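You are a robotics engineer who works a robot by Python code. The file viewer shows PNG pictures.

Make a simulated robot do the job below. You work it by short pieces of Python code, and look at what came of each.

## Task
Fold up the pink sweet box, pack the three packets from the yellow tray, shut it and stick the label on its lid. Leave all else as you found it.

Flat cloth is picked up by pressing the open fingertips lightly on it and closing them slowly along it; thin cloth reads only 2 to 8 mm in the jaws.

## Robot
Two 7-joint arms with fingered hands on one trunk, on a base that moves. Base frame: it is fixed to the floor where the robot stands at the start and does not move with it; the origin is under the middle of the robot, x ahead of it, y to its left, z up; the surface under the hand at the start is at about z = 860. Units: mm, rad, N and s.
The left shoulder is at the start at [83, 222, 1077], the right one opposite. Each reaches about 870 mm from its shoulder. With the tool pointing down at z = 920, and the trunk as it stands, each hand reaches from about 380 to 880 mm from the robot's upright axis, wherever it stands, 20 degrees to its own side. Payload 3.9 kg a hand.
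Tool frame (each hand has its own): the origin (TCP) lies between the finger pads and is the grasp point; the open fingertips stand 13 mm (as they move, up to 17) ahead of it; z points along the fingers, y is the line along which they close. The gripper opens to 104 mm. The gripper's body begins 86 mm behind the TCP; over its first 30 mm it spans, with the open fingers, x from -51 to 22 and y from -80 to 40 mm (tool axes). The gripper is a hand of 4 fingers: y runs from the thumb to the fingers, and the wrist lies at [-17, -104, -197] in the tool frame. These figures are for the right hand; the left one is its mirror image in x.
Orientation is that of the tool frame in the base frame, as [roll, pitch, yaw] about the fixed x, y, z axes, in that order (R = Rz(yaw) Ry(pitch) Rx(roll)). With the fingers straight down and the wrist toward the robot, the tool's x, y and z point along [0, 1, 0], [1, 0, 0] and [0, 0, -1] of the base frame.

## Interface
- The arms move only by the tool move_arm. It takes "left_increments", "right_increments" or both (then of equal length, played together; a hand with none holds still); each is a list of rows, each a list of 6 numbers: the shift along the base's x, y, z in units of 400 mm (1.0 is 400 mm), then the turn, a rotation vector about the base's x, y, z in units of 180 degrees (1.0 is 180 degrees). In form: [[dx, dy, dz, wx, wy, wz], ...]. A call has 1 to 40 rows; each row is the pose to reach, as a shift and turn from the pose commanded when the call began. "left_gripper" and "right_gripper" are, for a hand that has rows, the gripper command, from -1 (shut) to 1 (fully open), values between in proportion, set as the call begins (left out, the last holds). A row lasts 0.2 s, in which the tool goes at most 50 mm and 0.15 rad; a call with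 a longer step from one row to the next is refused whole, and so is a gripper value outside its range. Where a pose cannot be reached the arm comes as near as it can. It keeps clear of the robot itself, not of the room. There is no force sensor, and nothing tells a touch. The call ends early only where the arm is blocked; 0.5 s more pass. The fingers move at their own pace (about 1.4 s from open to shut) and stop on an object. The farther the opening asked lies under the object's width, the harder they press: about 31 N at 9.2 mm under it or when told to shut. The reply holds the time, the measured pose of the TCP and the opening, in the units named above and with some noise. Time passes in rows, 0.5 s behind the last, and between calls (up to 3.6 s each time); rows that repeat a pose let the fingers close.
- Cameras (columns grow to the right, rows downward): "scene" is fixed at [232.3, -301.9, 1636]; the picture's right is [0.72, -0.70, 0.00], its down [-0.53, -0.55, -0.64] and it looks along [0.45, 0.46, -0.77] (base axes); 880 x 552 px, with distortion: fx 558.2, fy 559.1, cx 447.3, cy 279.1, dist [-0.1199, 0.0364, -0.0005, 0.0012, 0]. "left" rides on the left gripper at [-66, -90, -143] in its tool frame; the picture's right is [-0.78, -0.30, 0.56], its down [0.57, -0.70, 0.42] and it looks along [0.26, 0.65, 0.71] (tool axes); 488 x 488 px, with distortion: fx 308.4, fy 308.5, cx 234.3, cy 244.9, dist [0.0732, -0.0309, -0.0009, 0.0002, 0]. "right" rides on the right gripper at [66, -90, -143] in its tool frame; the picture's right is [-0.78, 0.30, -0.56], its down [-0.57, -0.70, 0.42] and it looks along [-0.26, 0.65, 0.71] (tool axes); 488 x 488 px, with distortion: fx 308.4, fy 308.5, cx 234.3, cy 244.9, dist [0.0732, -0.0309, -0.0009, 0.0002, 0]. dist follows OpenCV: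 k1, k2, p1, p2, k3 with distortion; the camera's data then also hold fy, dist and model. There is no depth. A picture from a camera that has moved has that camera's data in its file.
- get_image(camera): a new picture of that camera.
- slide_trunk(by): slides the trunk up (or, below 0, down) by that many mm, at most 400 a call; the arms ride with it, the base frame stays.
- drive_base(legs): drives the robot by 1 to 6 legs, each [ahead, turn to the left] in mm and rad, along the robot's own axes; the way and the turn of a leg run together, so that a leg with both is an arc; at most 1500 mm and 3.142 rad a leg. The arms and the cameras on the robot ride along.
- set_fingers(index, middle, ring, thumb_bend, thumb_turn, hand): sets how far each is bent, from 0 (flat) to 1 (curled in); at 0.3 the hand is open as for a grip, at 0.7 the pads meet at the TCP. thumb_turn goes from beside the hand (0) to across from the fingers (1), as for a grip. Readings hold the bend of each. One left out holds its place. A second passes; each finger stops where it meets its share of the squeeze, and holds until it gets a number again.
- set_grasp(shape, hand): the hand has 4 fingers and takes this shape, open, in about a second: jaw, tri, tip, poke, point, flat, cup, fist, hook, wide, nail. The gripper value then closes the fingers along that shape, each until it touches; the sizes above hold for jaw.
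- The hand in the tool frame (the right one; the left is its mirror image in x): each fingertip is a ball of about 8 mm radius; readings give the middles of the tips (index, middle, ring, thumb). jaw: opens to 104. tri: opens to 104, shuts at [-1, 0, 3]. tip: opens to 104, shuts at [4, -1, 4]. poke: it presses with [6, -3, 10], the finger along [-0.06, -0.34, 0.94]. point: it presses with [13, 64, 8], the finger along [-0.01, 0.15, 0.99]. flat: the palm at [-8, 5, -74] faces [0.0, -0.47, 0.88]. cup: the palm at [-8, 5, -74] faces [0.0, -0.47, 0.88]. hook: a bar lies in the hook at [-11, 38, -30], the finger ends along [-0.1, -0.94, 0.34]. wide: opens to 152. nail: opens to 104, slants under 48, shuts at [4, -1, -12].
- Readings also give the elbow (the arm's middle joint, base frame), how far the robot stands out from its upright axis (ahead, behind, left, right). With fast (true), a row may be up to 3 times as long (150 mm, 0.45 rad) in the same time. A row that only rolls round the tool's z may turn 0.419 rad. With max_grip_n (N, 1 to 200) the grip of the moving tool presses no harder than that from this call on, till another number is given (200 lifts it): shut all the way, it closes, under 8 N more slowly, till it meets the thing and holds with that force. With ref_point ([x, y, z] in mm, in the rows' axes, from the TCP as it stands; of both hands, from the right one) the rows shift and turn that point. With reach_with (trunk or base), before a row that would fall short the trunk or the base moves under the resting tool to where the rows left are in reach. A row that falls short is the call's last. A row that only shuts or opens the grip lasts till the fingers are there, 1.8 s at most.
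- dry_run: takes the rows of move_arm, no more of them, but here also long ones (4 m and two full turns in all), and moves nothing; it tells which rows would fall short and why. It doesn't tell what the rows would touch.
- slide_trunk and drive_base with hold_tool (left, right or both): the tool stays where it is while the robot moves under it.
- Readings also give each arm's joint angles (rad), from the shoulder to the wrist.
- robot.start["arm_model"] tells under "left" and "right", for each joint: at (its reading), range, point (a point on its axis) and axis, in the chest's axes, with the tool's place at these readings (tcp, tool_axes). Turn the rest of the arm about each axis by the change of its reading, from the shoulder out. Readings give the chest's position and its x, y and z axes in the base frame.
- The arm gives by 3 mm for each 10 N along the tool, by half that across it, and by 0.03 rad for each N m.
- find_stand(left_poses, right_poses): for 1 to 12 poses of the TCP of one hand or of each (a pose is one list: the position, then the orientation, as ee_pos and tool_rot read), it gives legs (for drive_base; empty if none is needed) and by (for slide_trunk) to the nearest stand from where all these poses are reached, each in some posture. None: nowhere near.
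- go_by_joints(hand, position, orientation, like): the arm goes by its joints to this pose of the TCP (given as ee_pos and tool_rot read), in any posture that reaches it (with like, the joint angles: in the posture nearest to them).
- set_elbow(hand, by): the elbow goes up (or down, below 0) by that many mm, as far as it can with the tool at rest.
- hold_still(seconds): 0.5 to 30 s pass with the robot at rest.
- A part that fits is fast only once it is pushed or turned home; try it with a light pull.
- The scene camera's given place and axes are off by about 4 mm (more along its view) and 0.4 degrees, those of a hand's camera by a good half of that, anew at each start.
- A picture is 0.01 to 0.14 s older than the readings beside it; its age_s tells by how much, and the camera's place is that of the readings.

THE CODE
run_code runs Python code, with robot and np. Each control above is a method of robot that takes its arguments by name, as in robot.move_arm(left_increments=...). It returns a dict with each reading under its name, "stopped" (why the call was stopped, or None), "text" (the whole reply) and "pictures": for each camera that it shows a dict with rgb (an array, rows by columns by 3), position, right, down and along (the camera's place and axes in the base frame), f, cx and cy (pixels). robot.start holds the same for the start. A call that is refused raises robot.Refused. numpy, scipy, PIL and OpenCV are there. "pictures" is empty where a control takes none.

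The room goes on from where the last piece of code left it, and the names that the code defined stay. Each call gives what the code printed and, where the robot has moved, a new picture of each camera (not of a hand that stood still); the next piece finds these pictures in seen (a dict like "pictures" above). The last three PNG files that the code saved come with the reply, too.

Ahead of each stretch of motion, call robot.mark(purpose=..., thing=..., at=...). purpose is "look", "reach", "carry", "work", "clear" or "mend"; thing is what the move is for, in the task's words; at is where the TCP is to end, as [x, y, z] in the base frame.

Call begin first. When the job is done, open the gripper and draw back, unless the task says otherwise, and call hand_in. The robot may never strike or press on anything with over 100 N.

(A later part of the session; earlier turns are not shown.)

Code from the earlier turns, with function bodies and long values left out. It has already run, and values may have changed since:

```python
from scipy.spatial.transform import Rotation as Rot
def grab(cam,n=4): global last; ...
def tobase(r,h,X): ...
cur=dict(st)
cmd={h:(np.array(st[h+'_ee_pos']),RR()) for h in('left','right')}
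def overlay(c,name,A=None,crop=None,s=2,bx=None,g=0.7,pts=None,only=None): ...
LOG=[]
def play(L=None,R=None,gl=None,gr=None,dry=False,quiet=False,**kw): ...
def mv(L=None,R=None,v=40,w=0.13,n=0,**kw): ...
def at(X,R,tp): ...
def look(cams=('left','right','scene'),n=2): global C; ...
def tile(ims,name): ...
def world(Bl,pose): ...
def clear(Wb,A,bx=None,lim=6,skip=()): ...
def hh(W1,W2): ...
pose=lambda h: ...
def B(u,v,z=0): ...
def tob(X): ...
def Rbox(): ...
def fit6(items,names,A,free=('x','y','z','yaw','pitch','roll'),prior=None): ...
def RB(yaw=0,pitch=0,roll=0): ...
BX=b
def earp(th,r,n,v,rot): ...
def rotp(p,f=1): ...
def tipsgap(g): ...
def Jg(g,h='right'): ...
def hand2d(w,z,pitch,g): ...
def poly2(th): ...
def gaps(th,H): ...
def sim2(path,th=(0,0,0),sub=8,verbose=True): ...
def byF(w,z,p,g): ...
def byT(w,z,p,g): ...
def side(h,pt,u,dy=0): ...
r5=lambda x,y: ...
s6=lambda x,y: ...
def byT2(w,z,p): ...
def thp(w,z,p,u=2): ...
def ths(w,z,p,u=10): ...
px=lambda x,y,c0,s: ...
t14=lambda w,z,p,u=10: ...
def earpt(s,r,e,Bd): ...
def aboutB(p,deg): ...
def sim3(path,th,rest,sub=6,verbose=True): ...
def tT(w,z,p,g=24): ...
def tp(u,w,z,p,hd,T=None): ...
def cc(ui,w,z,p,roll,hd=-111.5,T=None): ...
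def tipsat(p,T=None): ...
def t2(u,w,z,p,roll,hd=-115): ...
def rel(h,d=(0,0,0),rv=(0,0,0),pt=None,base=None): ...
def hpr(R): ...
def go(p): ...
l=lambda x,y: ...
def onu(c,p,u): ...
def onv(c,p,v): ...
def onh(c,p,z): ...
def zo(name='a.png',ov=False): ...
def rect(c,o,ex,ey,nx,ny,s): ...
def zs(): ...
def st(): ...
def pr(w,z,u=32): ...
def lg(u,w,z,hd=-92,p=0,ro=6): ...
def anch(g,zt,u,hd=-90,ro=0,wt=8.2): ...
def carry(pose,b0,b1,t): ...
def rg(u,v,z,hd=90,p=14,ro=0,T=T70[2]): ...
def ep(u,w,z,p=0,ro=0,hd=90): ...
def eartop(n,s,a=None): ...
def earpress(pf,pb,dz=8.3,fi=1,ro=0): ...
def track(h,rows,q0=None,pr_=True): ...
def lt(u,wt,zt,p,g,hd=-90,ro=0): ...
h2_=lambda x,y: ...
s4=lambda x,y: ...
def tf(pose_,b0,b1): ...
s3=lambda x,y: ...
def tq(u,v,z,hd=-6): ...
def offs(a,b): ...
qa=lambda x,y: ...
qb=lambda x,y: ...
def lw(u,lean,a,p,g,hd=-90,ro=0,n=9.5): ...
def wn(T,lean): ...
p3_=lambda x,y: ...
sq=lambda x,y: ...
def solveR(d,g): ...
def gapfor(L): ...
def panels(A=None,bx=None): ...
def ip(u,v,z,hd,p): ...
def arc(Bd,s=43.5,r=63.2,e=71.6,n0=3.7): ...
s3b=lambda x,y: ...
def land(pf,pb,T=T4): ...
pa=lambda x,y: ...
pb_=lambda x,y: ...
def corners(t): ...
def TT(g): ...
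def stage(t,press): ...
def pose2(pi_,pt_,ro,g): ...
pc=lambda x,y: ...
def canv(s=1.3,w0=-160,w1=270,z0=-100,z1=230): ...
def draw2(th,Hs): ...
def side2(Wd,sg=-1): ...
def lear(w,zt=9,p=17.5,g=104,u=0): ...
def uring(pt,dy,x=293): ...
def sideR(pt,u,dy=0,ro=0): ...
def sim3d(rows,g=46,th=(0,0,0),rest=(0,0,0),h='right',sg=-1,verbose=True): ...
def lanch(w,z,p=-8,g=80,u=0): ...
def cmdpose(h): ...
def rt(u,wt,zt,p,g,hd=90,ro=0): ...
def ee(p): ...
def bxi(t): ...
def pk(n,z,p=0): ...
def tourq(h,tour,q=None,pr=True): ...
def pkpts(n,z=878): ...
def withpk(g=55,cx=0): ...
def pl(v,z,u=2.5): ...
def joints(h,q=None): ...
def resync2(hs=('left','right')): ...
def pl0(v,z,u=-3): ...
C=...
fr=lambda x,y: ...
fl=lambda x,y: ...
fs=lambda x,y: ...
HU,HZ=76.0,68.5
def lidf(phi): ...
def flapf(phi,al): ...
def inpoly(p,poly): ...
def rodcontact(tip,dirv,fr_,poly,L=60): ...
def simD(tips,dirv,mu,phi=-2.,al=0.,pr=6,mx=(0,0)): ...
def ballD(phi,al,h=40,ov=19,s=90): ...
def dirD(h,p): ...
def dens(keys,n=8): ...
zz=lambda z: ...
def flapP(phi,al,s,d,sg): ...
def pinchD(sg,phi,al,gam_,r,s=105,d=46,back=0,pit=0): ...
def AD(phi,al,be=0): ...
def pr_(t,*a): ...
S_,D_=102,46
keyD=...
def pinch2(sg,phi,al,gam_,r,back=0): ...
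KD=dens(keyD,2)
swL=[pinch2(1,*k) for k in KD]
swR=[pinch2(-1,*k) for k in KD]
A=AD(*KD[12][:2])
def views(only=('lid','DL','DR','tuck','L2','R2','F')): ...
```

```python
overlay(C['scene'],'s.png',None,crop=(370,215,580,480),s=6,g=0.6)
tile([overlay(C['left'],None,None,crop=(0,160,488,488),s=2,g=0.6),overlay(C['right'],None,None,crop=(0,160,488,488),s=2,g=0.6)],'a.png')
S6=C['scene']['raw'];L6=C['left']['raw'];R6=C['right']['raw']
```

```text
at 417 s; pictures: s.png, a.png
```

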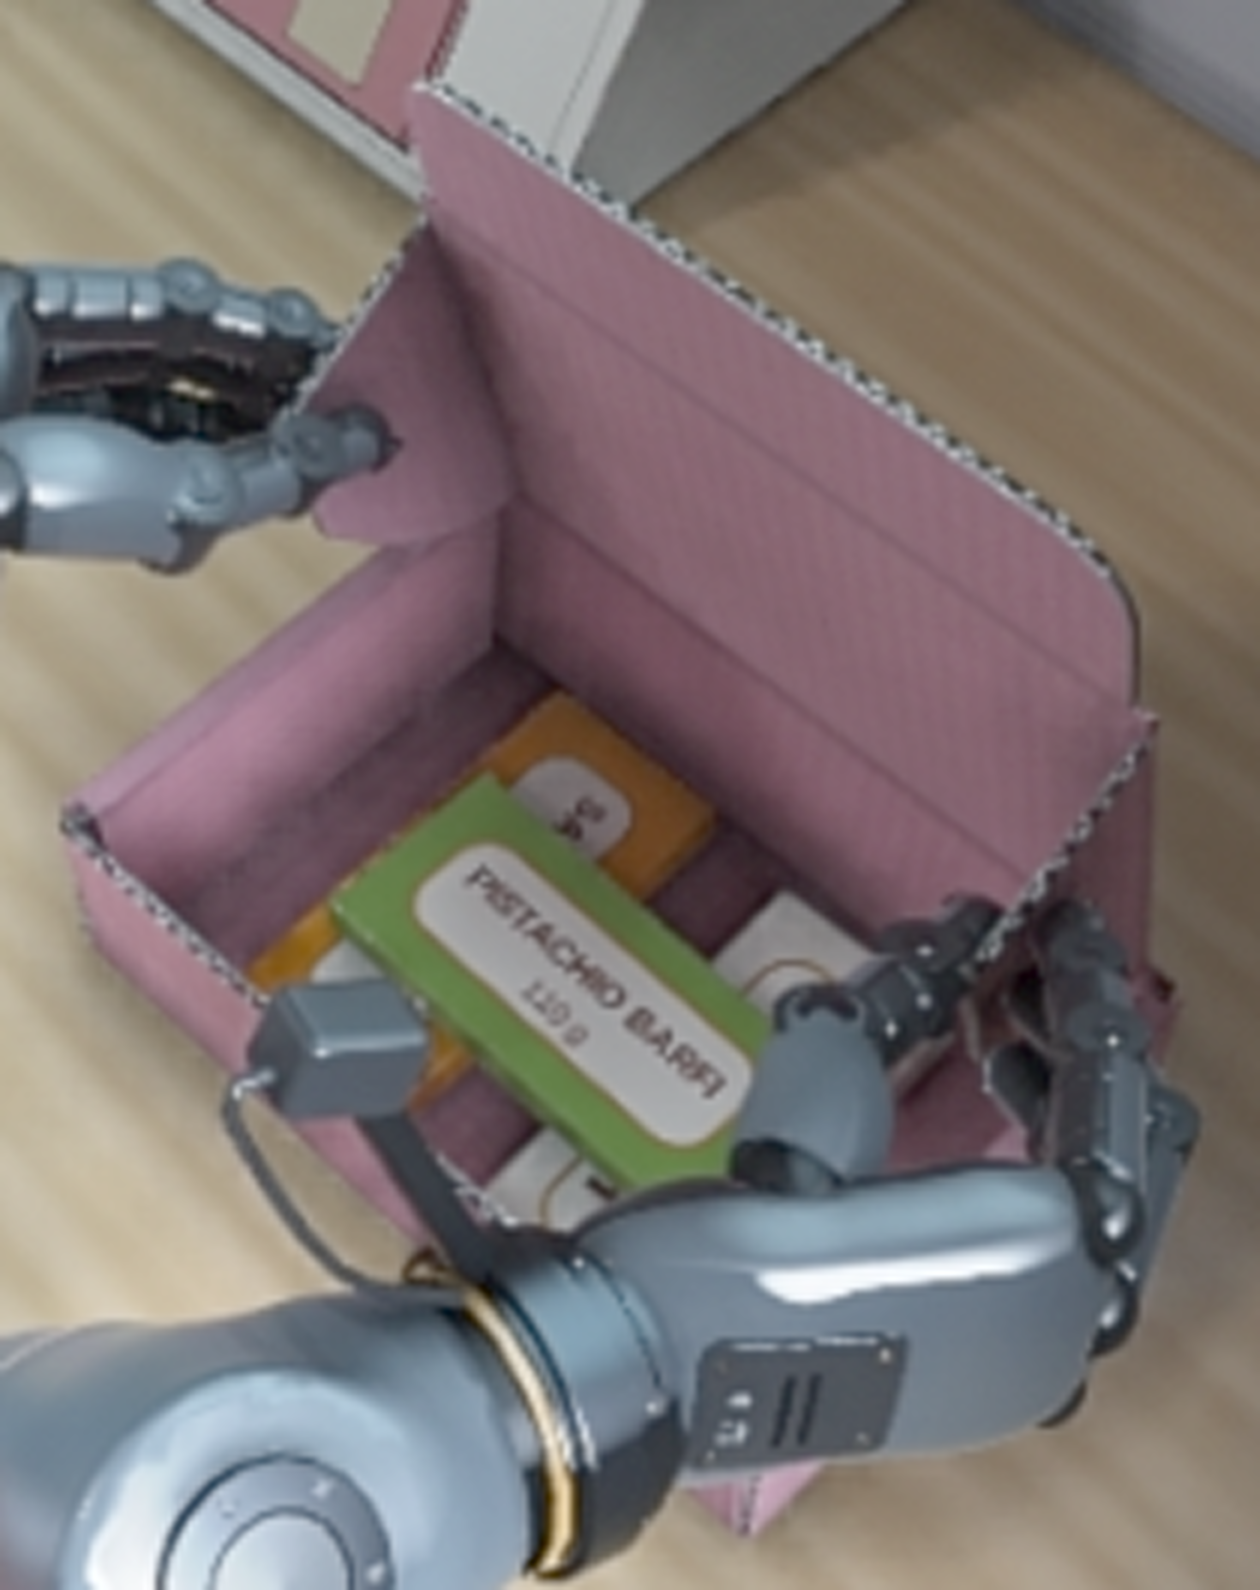

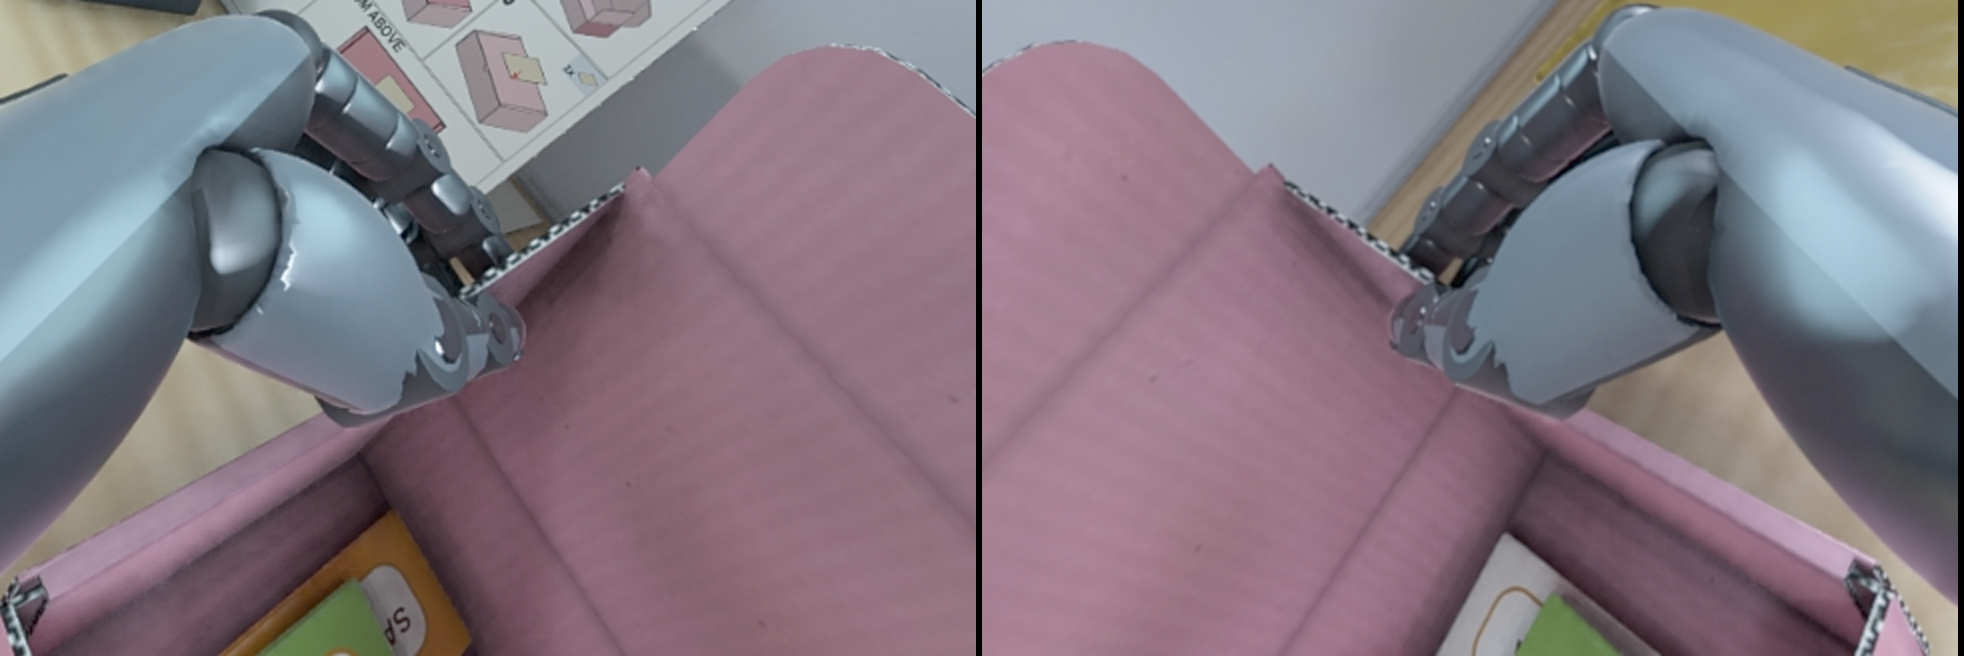

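```python
ps=lambda x,y:px(x,y,(370,215),6);ph=lambda x,y:px(x,y,(0,160),2)
sc,lc,rc=C['scene'],C['left'],C['right']
it=[(sc,'F',2,ps(72,828)),(sc,'L1',1,ps(88,805)),(sc,'R1',0,ps(745,1535)),(sc,'R1',2,ps(1180,1005)),(sc,'lid',1,ps(518,487)),(sc,'lid',3,ps(1146,716)),(sc,'DL',4,ps(328,538)),(sc,'DL',5,ps(290,417)),(sc,'DR',5,ps(972,972)),(sc,'F',1,ps(100,945)),
(lc,'lid',2,ph(645,174)),(lc,'DL',5,ph(465,299)),(lc,'F',2,ph(14,603)),(lc,'L1',1,ph(22,572)),(rc,'lid',3,ph(286,170)),(rc,'DR',5,ph(461,289)),(rc,'F',8,ph(896,590)),(rc,'R1',1,ph(878,556))]
A1,B1=fit6(it,['lid','DL','DR'],A)
A1,B1=fit6(it,['lid','DL','DR'],A,free=('x','y','yaw'))
BXold=dict(BX);BX.update(B1);A=A1;views()
for h in('left','right'):
    T=tobase(cur,h,cur[h+'_fingertips']);p,R,rs,t=cmdpose(h);print(h,tob(T).tolist(),(p-cmd[h][0]).round(1))
```

```text
{'lid': 15.9, 'DL': 90.0, 'DR': 89.1} {'x': 551.6, 'y': -21.7, 'z': 860.4, 'yaw': 1.3, 'pitch': 1.3, 'roll': 0.2} res [1.3 3.9 1.1 1.8 1.8 1.4 1.2 1.9 0.6 0.9 1.6 0.6 1.8 3.1 1.8 0.8 1.1 2.5]
{'lid': 16.0, 'DL': 90.8, 'DR': 89.5} {'x': 553.1, 'y': -22.0, 'z': 862.4, 'yaw': 1.2, 'pitch': 0.0, 'roll': 0.0} res [1.3 3.9 0.7 2.3 1.1 1.2 1.3 2.9 1.7 1.  3.8 1.2 1.8 3.2 4.8 0.7 0.9 2.4]
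left [[20.4, 109.2, 162.6], [14.2, 110.7, 144.8], [5.5, 115.3, 128.8], [9.3, 93.4, 155.6]] [-0.5 -0.1  0. ]
right [[16.5, -110.8, 162.9], [10.5, -113.4, 147.2], [1.2, -117.4, 130.6], [5.5, -96.5, 158.1]] [0.3 0.3 0.5]
at 417 s; pictures: scene, a.png, s.png
```

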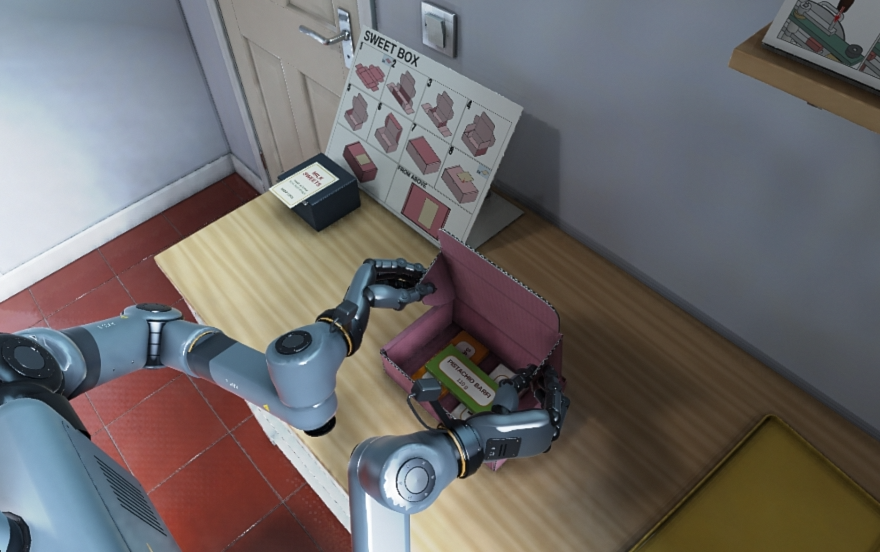

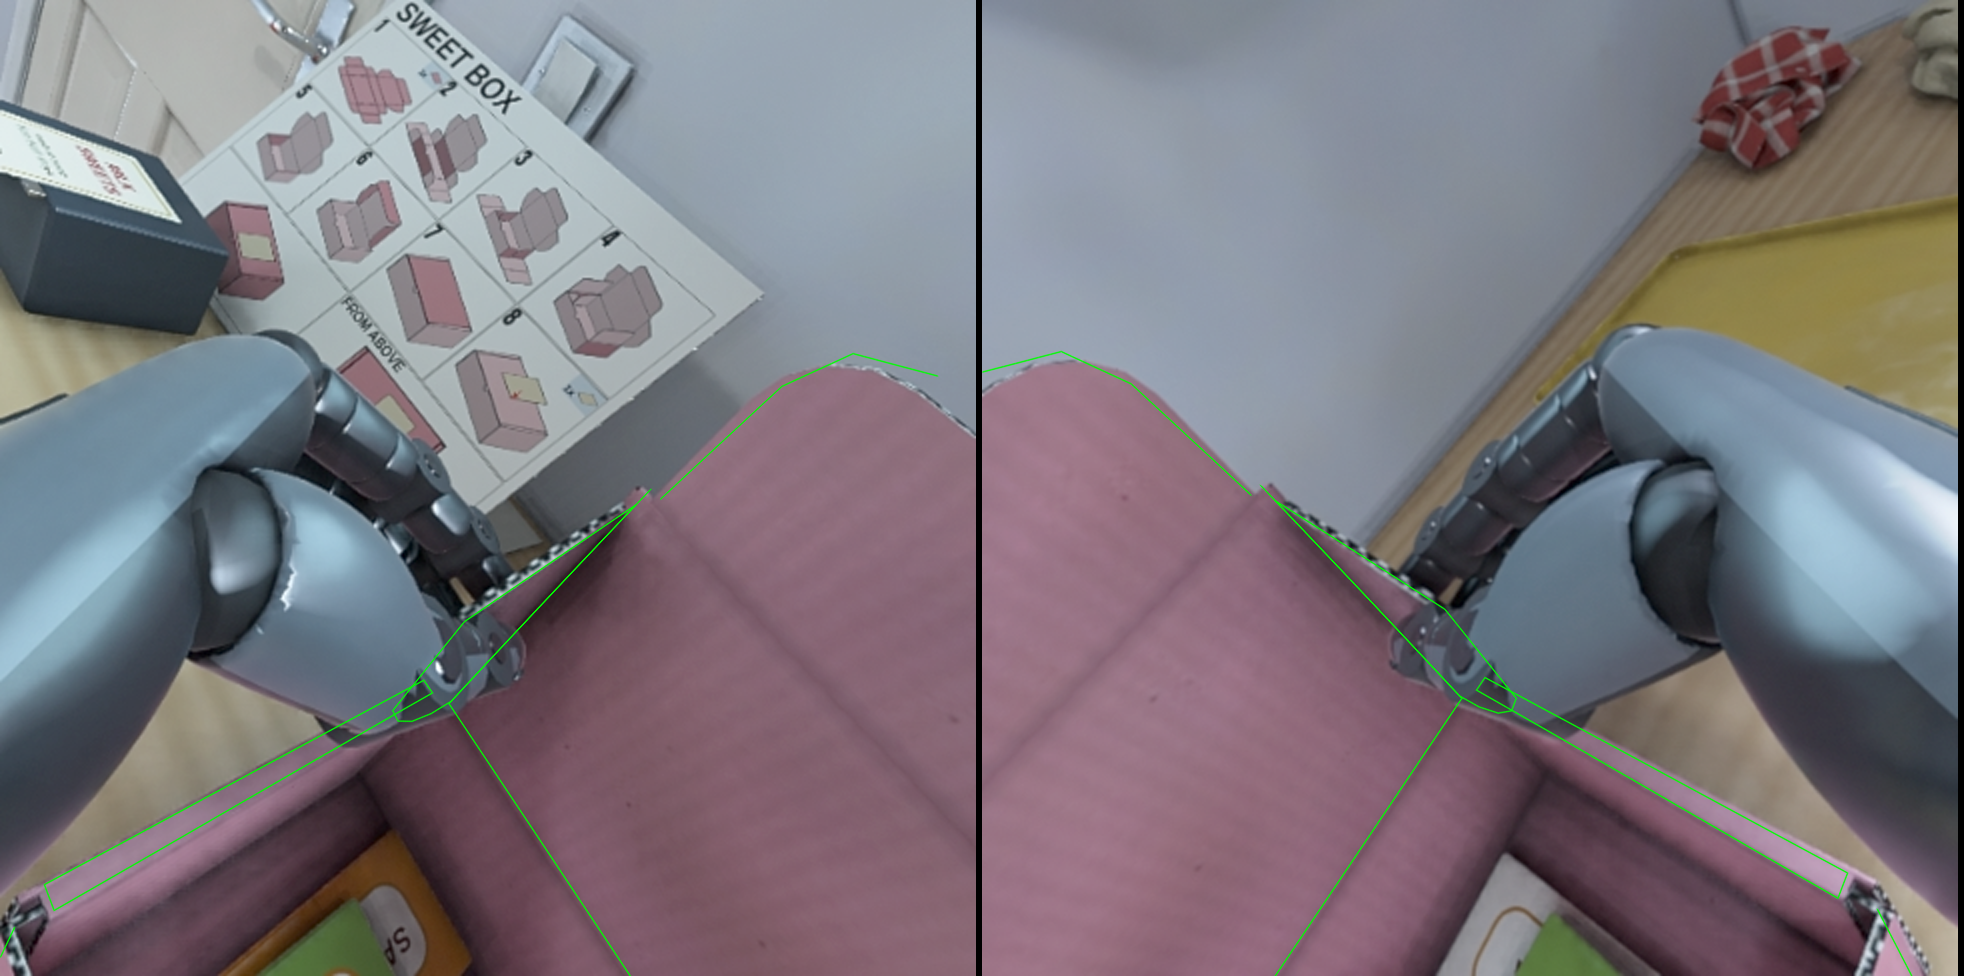

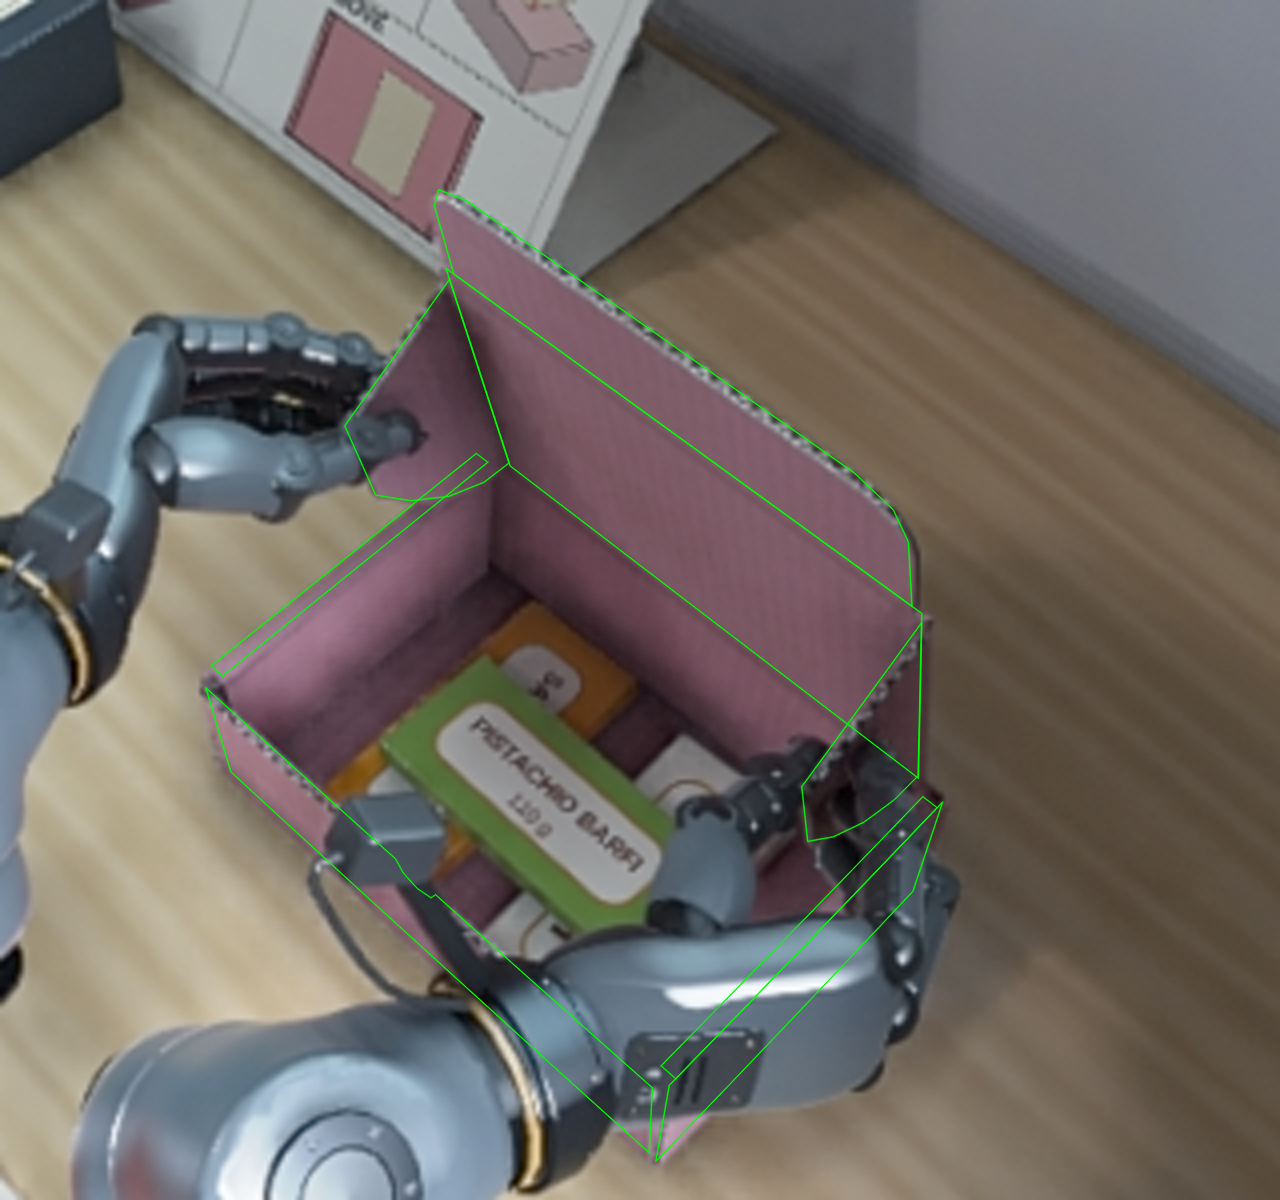

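```python
phi0=A['lid']+A['B']-90;print(phi0)
base0={}
for h in('left','right'):
    pm,Rm=pose(h);pb=tob(pm)[0];pb[1]=tob(cmd[h][0])[0][1];base0[h]=(B(*pb),Rot.from_rotvec([0,0,0]).as_matrix()@cmd[h][1])
def lower(h,phi,k=1.0,dv=0):
    sg=1 if h=='left' else -1;ax=Rbox()[:,1];O=B(HU,0,HZ);th=-np.radians(phi-phi0)
    p,R=base0[h];tp=np.array([sg*.5,-2,3.3]);X=O+Rot.from_rotvec(ax*th).apply(p+R@tp-O)+sg*dv*ax
    return at(X,Rot.from_rotvec(ax*th*k).as_matrix()@R,tp)
for k in(1,.7):
  for ph_ in(20,30,36,42):
    a,b=lower('left',ph_,k),lower('right',ph_,k);Wl=world(Jg(3,'left'),a);Wr=world(Jg(3),b)
    print(k,ph_,tob(a[0])[0],np.round(hpr(a[1])),clear(Wl,AD(ph_,90),lim=14,skip=['DL']),hh(Wl,Wr),[(be,clear(Wl,AD(ph_,90,be),lim=60).get('tuck')) for be in(80,100)] if ph_>35 else '')
  rows=np.linspace(phi0,42,9)[1:]
  play([lower('left',x,k) for x in rows],[lower('right',x,k) for x in rows],dry=True)
  for h in('left','right'):
    q=track(h,[lower(h,x,k) for x in rows],pr_=False);print(q.round(2),joints(h,q)[1][[3,5]].round())
print(cur['left_elbow'],cur['right_elbow'])
```

```text
13.615318875435364
1 20 [  1.4 100.2 149. ] [ 53.  12. -77.] {} ('wrist', 'wrist', 87.2) 
1 30 [-11.5 100.2 134.8] [  6.  59. -82.] {} ('wrist', 'wrist', 87.2) 
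1 36 [-17.9 100.2 125.3] [-32.  99. -81.] {} ('wrist', 'wrist', 87.2) [(80, ('thumb1', 25.2)), (100, ('thumb1', 8.9))]
1 42 [-23.3 100.2 115.2] [-54. 121. -76.] {'L1': ('ring2', 10.0), 'L2': ('ringT', 9.9), 'L3': ('ringT', 10.0), 'table': ('wrist', 10.3)} ('wrist', 'wrist', 87.2) [(80, ('thumb1', 25.1)), (100, ('thumb1', 8.8))]
left hand would fall short: row 8 (row 8: joint 7 at its end (1 is at the shoulder); short by 3.0 mm and 0.035 rad; another posture of the arm reaches the last pose; with reach_with the robot looks for a place from which the rows are in reach)
right hand would fall short: row 8 (row 8: joint 7 at its end (1 is at the shoulder); short by 6.0 mm and 0.052 rad; another posture of the arm reaches the last pose; with reach_with the robot looks for a place from which the rows are in reach)
[-0.08  0.25 -0.68  1.93 -1.56 -0.94  2.99] [[ 59. 277. 847.]
 [311.  60. 924.]]
[-0.24  0.21 -0.49  2.02 -1.56 -0.68  2.99] [[  14. -268.  849.]
 [ 310. -117.  930.]]
0.7 20 [  1.4 100.2 149.1] [ 58.   7. -75.] {} ('wrist', 'wrist', 87.2) 
0.7 30 [-11.4 100.2 135. ] [ 36.  30. -80.] {} ('wrist', 'wrist', 87.2) 
0.7 36 [-17.8 100.2 125.6] [ 11.  54. -82.] {} ('wrist', 'wrist', 87.2) [(80, ('thumb1', 19.3)), (100, ('thumb1', 4.8))]
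0.7 42 [-23.2 100.2 115.5] [-18.  84. -82.] {'L1': ('ring2', 9.5), 'L2': ('ringT', 9.2), 'L3': ('ringT', 9.3)} ('wrist', 'wrist', 87.2) [(80, ('thumb1', 17.5)), (100, ('thumb1', 3.6))]
every row is in reach
[ 0.28  0.62 -1.02  2.03 -1.09 -1.4   2.99] [[161. 367. 898.]
 [307.  60. 947.]]
[-0.09  0.46 -0.65  2.09 -1.25 -0.95  2.89] [[  56. -336.  865.]
 [ 307. -118.  947.]]
[228.1, 356.6, 933.3] [135.1, -291.1, 859.2]
at 417 s; pictures: scene
```

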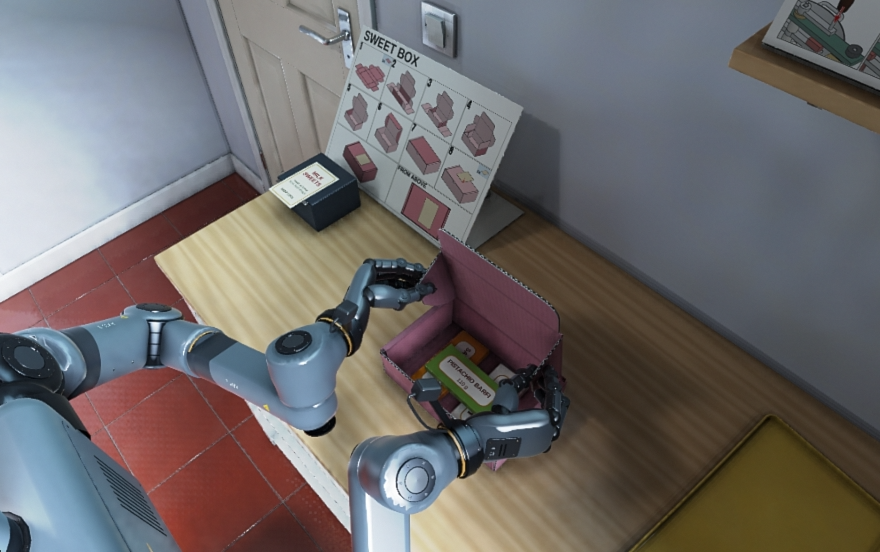

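```python
rows=np.linspace(phi0,30,5)[1:]
robot.mark(purpose='work',thing='lower the lid with the dust flaps inside the walls',at=[float(x) for x in lower('right',42,.7)[0]])
play([lower('left',x,.7) for x in rows],[lower('right',x,.7) for x in rows],gl=0,gr=0,max_grip_n=3)
look();A=AD(30,90);views()
```

```text
t 418.4 stopped None chest [-9.5, -0.8, 1133.3]
left [539.6, 80.3, 1000.1] err [-0.1  2.3  2.7] [-0.006 -0.006  0.012] gap 0.0 jaw q [0.35, 0.61, -0.97, 2.14, -0.85, -1.48, 2.8]
    tips [[-7.0, 8.9, 5.2], [10.6, 7.1, 5.1], [29.5, 7.6, 0.0], [0.1, -10.8, 3.5]] bend [0.67, 0.7, 0.7, 0.68, 1.0]
    base [[548.5, 85.6, 1007.0], [546.0, 86.3, 989.5], [539.6, 91.1, 971.6], [538.6, 69.1, 998.6]]
right [539.8, -130.8, 1001.3] err [-0.6 -3.2  3. ] [ 0.002 -0.008 -0.004] gap 0.1 jaw q [-0.03, 0.38, -0.63, 2.19, -0.97, -1.05, 2.54]
    tips [[7.1, 7.9, 5.5], [-10.4, 6.3, 4.8], [-30.2, 7.9, 0.3], [0.2, -10.8, 2.8]] bend [0.68, 0.7, 0.7, 0.69, 1.0]
    base [[548.8, -134.7, 1008.2], [545.8, -135.9, 990.9], [540.7, -141.9, 972.1], [537.8, -119.9, 1000.2]]
at 418 s; pictures: scene, right, left, a.png, s.png
```

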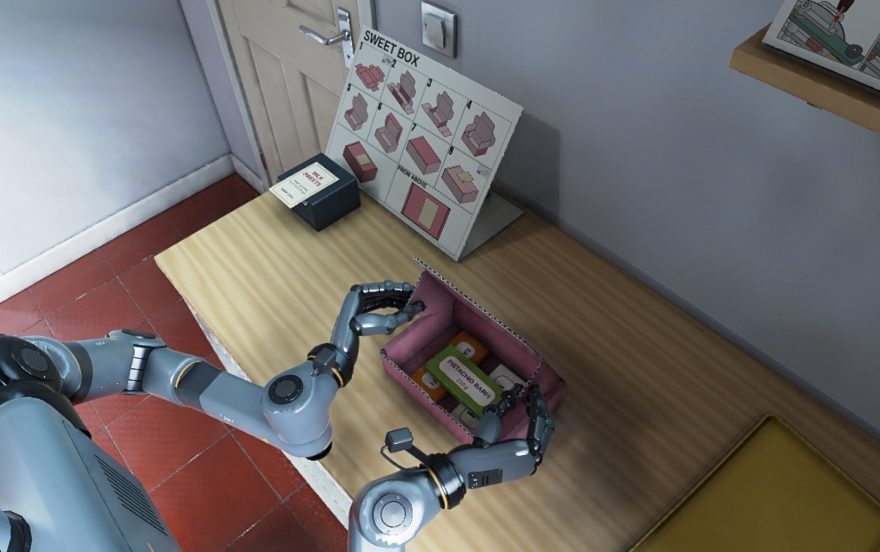

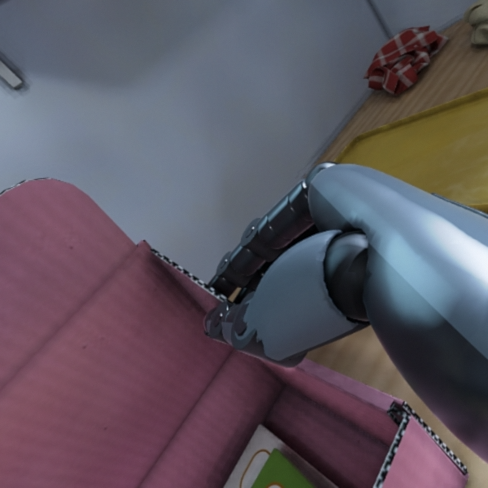

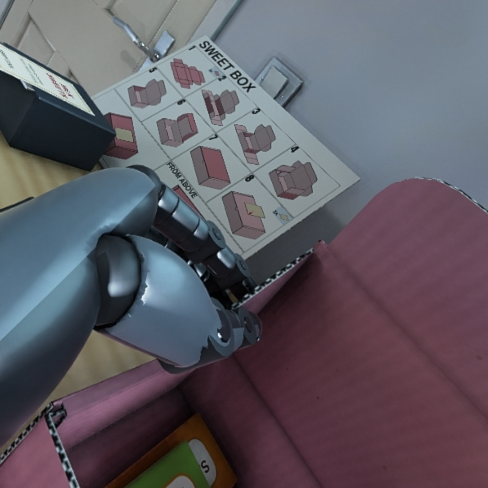

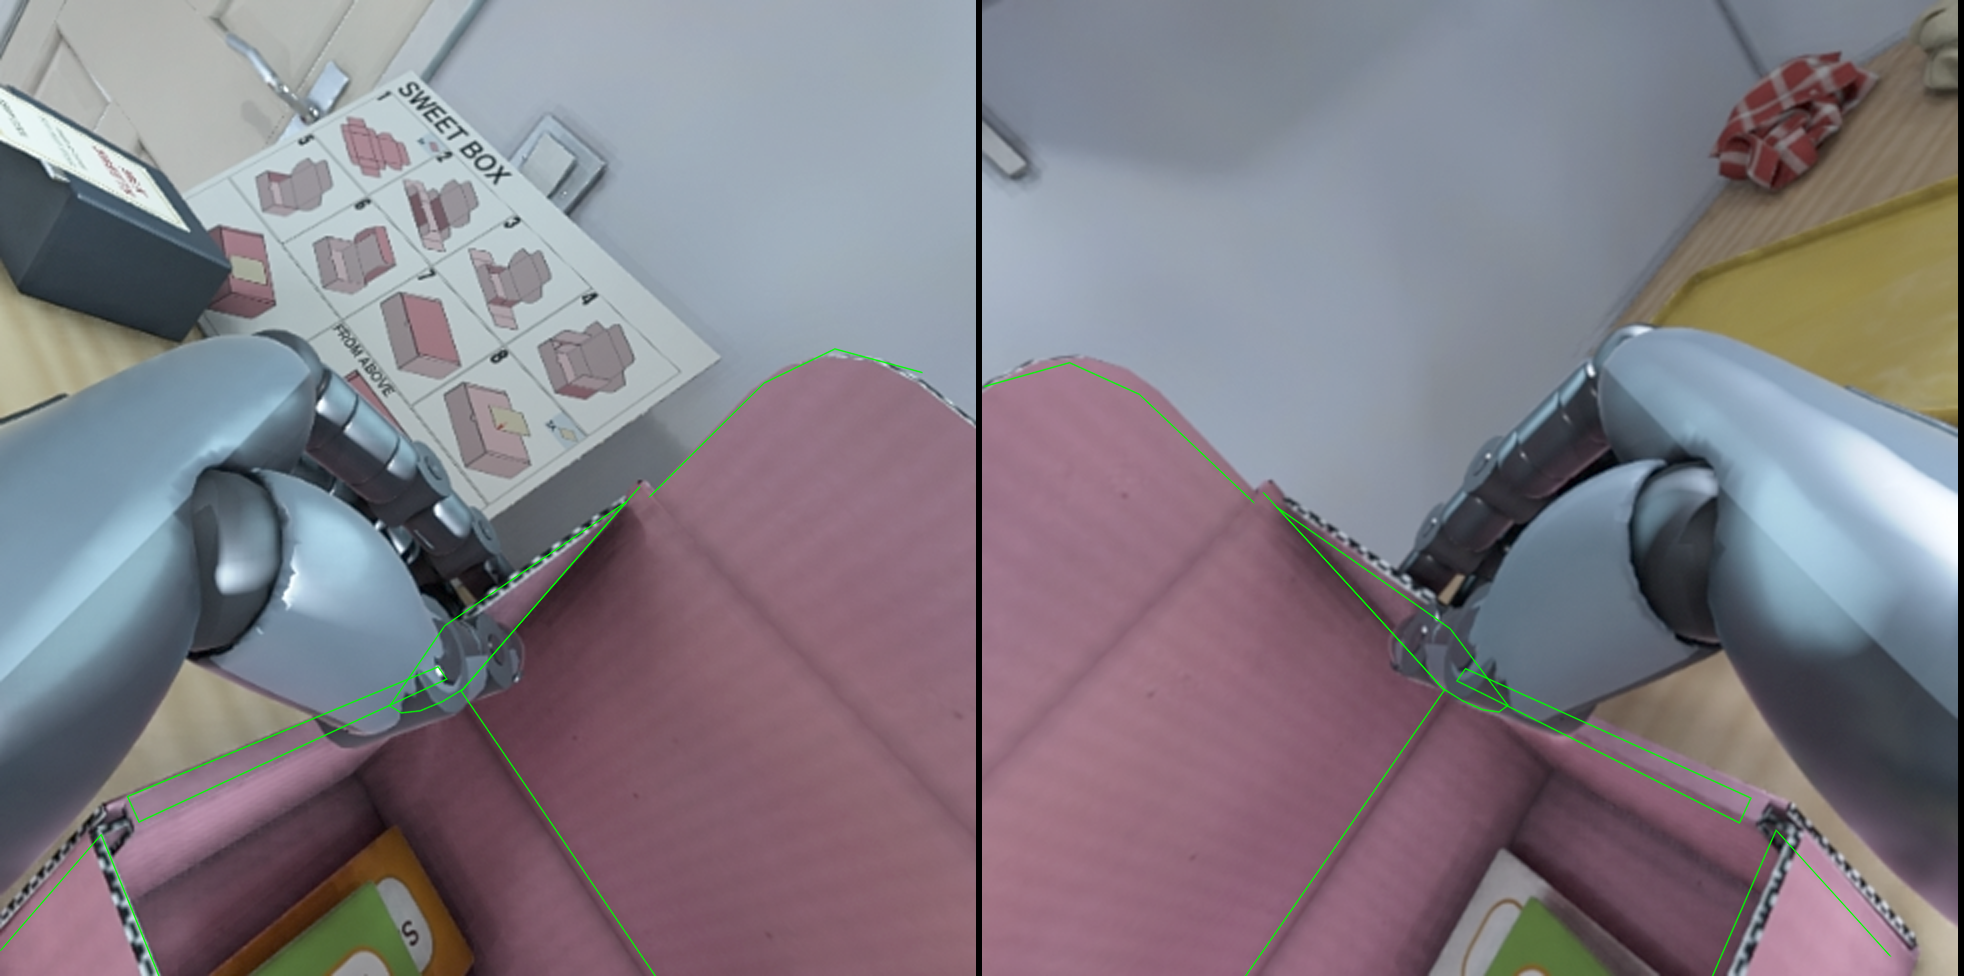

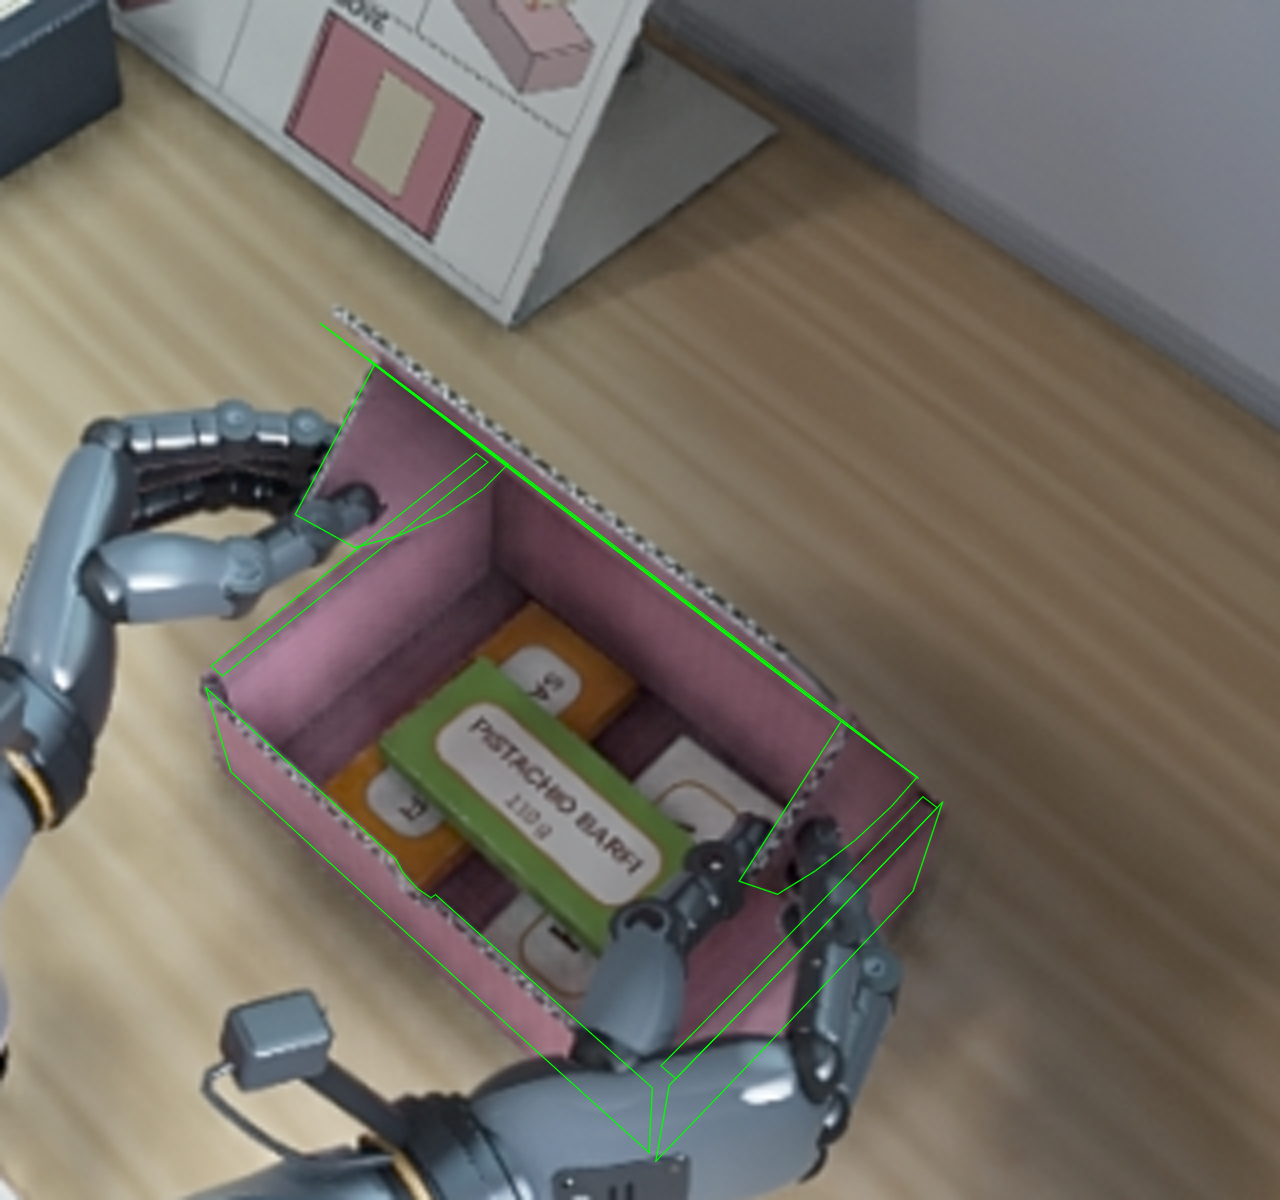

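```python
ks=[(34,.69,0),(38,.67,.4),(41.5,.65,1),(44.5,.62,1.5)]
rL=[lower('left',*k) for k in ks];rR=[lower('right',*k) for k in ks]
if play(rL,rR,dry=True):
    play(rL,rR)
    look();A=AD(43,88);views()
```

```text
every row is in reach
!!! stopped stopped in row 4 (right hand): the arm was blocked; the commanded pose is now the measured one
t 419.9 stopped stopped in row 4 (right hand): the arm was blocked; the commanded pose is now the measured one chest [-10.9, -0.1, 1133.0]
left [525.2, 81.4, 983.7] err [-0.7  2.2 10. ] [-0.016 -0.007  0.007] gap 0.0 jaw q [0.25, 0.61, -0.98, 2.06, -1.08, -1.39, 2.96]
    tips [[-7.0, 8.9, 5.2], [10.7, 5.7, 3.8], [29.5, 7.6, 0.0], [0.1, -10.8, 3.5]] bend [0.68, 0.7, 0.7, 0.68, 1.0]
    base [[533.1, 86.7, 991.7], [531.2, 86.5, 973.8], [529.1, 92.0, 955.4], [524.4, 70.2, 982.2]]
right [522.5, -130.0, 985.4] err [-4.1 -0.6 11.8] [ 0.013 -0.019  0.002] gap 0.1 jaw q [-0.12, 0.44, -0.63, 2.12, -1.25, -0.93, 2.87]
    tips [[7.1, 7.9, 5.5], [-10.4, 6.3, 4.8], [-29.9, 8.8, 0.3], [0.9, -10.3, 2.6]] bend [0.68, 0.7, 0.7, 0.69, 1.0]
    base [[530.4, -134.0, 993.5], [530.0, -134.9, 975.9], [528.0, -141.5, 956.9], [520.6, -119.5, 984.9]]
Traceback (most recent call last):
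  File "code382", line 4, in <module>
    play(rL,rR)
    ~~~~^^^^^^^
  File "code13", line 30, in play
    print('!!! stopped',r['stopped']); show(); upd(r,[h for h,x in(('left',L),('right',R)) if x is not None]); raise RuntimeError('stopped')
                                                                                                               ^^^^^^^^^^^^^^^^^^^^^^^^^^^^^
RuntimeError: stopped
at 420 s; pictures: scene, right, left
```

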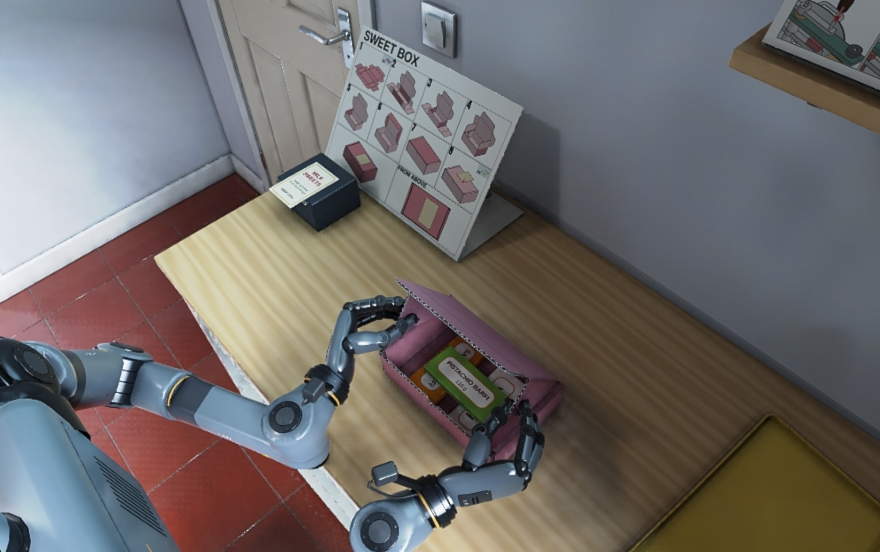

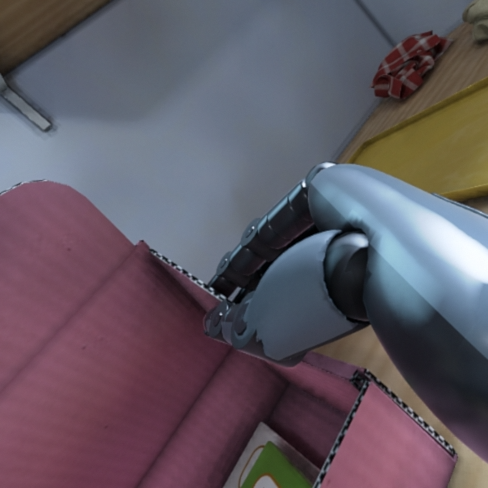

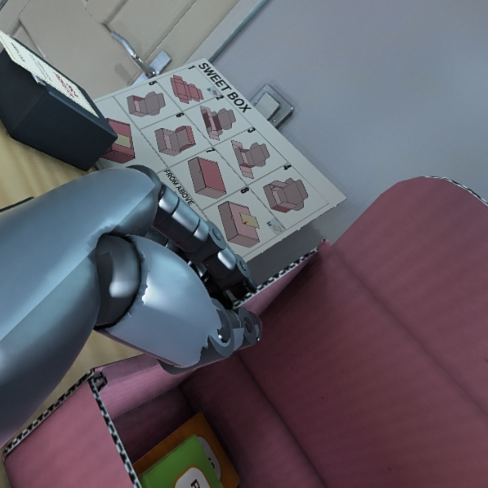

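```python
look();print(last['text'][:0]);print(LOG[-1]['text'][:400])
pts=[]
for h in('left','right'):
    a_,P_,X_=joints(h);print(h,'wrist',P_[4:].round().tolist(),'axes',X_[4:].round(2).tolist(),'elbow',cur[h+'_elbow'])
    pts+=[P_[5]+X_[5]*t for t in(-80,-40,0,40,80)]
A=AD(38,88)
overlay(C['scene'],'s.png',A,crop=(200,260,600,552),s=4,pts=np.array(pts),only=('lid','DL','DR','tuck','L2','R2','F'))
tile([overlay(C[k],None,A,s=2,only=('lid','DL','DR','tuck','L2','R2','F')) for k in('left','right')],'a.png')
```

```text
t: 419.9
left_ee_pos: [525.2, 81.4, 983.7]
left_tool_rot: [1.681, 1.442, 1.292]
left_finger_gap: 0.0
left_shape: jaw
left_bend: [0.68, 0.7, 0.7, 0.68, 1.0]
left_fingertips: [[-7.0, 8.9, 5.2], [10.7, 5.7, 3.8], [29.5, 7.6, 0.0], [0.1, -10.8, 3.5]]
left_joint angles: [0.253, 0.609, -0.983, 2.063, -1.082, -1.391, 2.962]
left_elbow: [151.5, 363.4, 893.2]
right_ee_pos: [522.5, -130.0, 985.4]
right_tool
left wrist [[212.0, 269.0, 878.0], [303.0, 62.0, 958.0], [356.0, 76.0, 962.0]] axes [[-0.41, 0.91, -0.08], [0.08, -0.05, -1.0], [-0.97, -0.25, -0.06]] elbow [151.5, 363.4, 893.2]
right wrist [[136.0, -262.0, 855.0], [301.0, -121.0, 957.0], [354.0, -132.0, 961.0]] axes [[0.74, 0.65, 0.18], [-0.11, -0.15, 0.98], [0.97, -0.21, 0.08]] elbow [50.4, -330.8, 861.4]
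at 420 s; pictures: s.png, a.png
```

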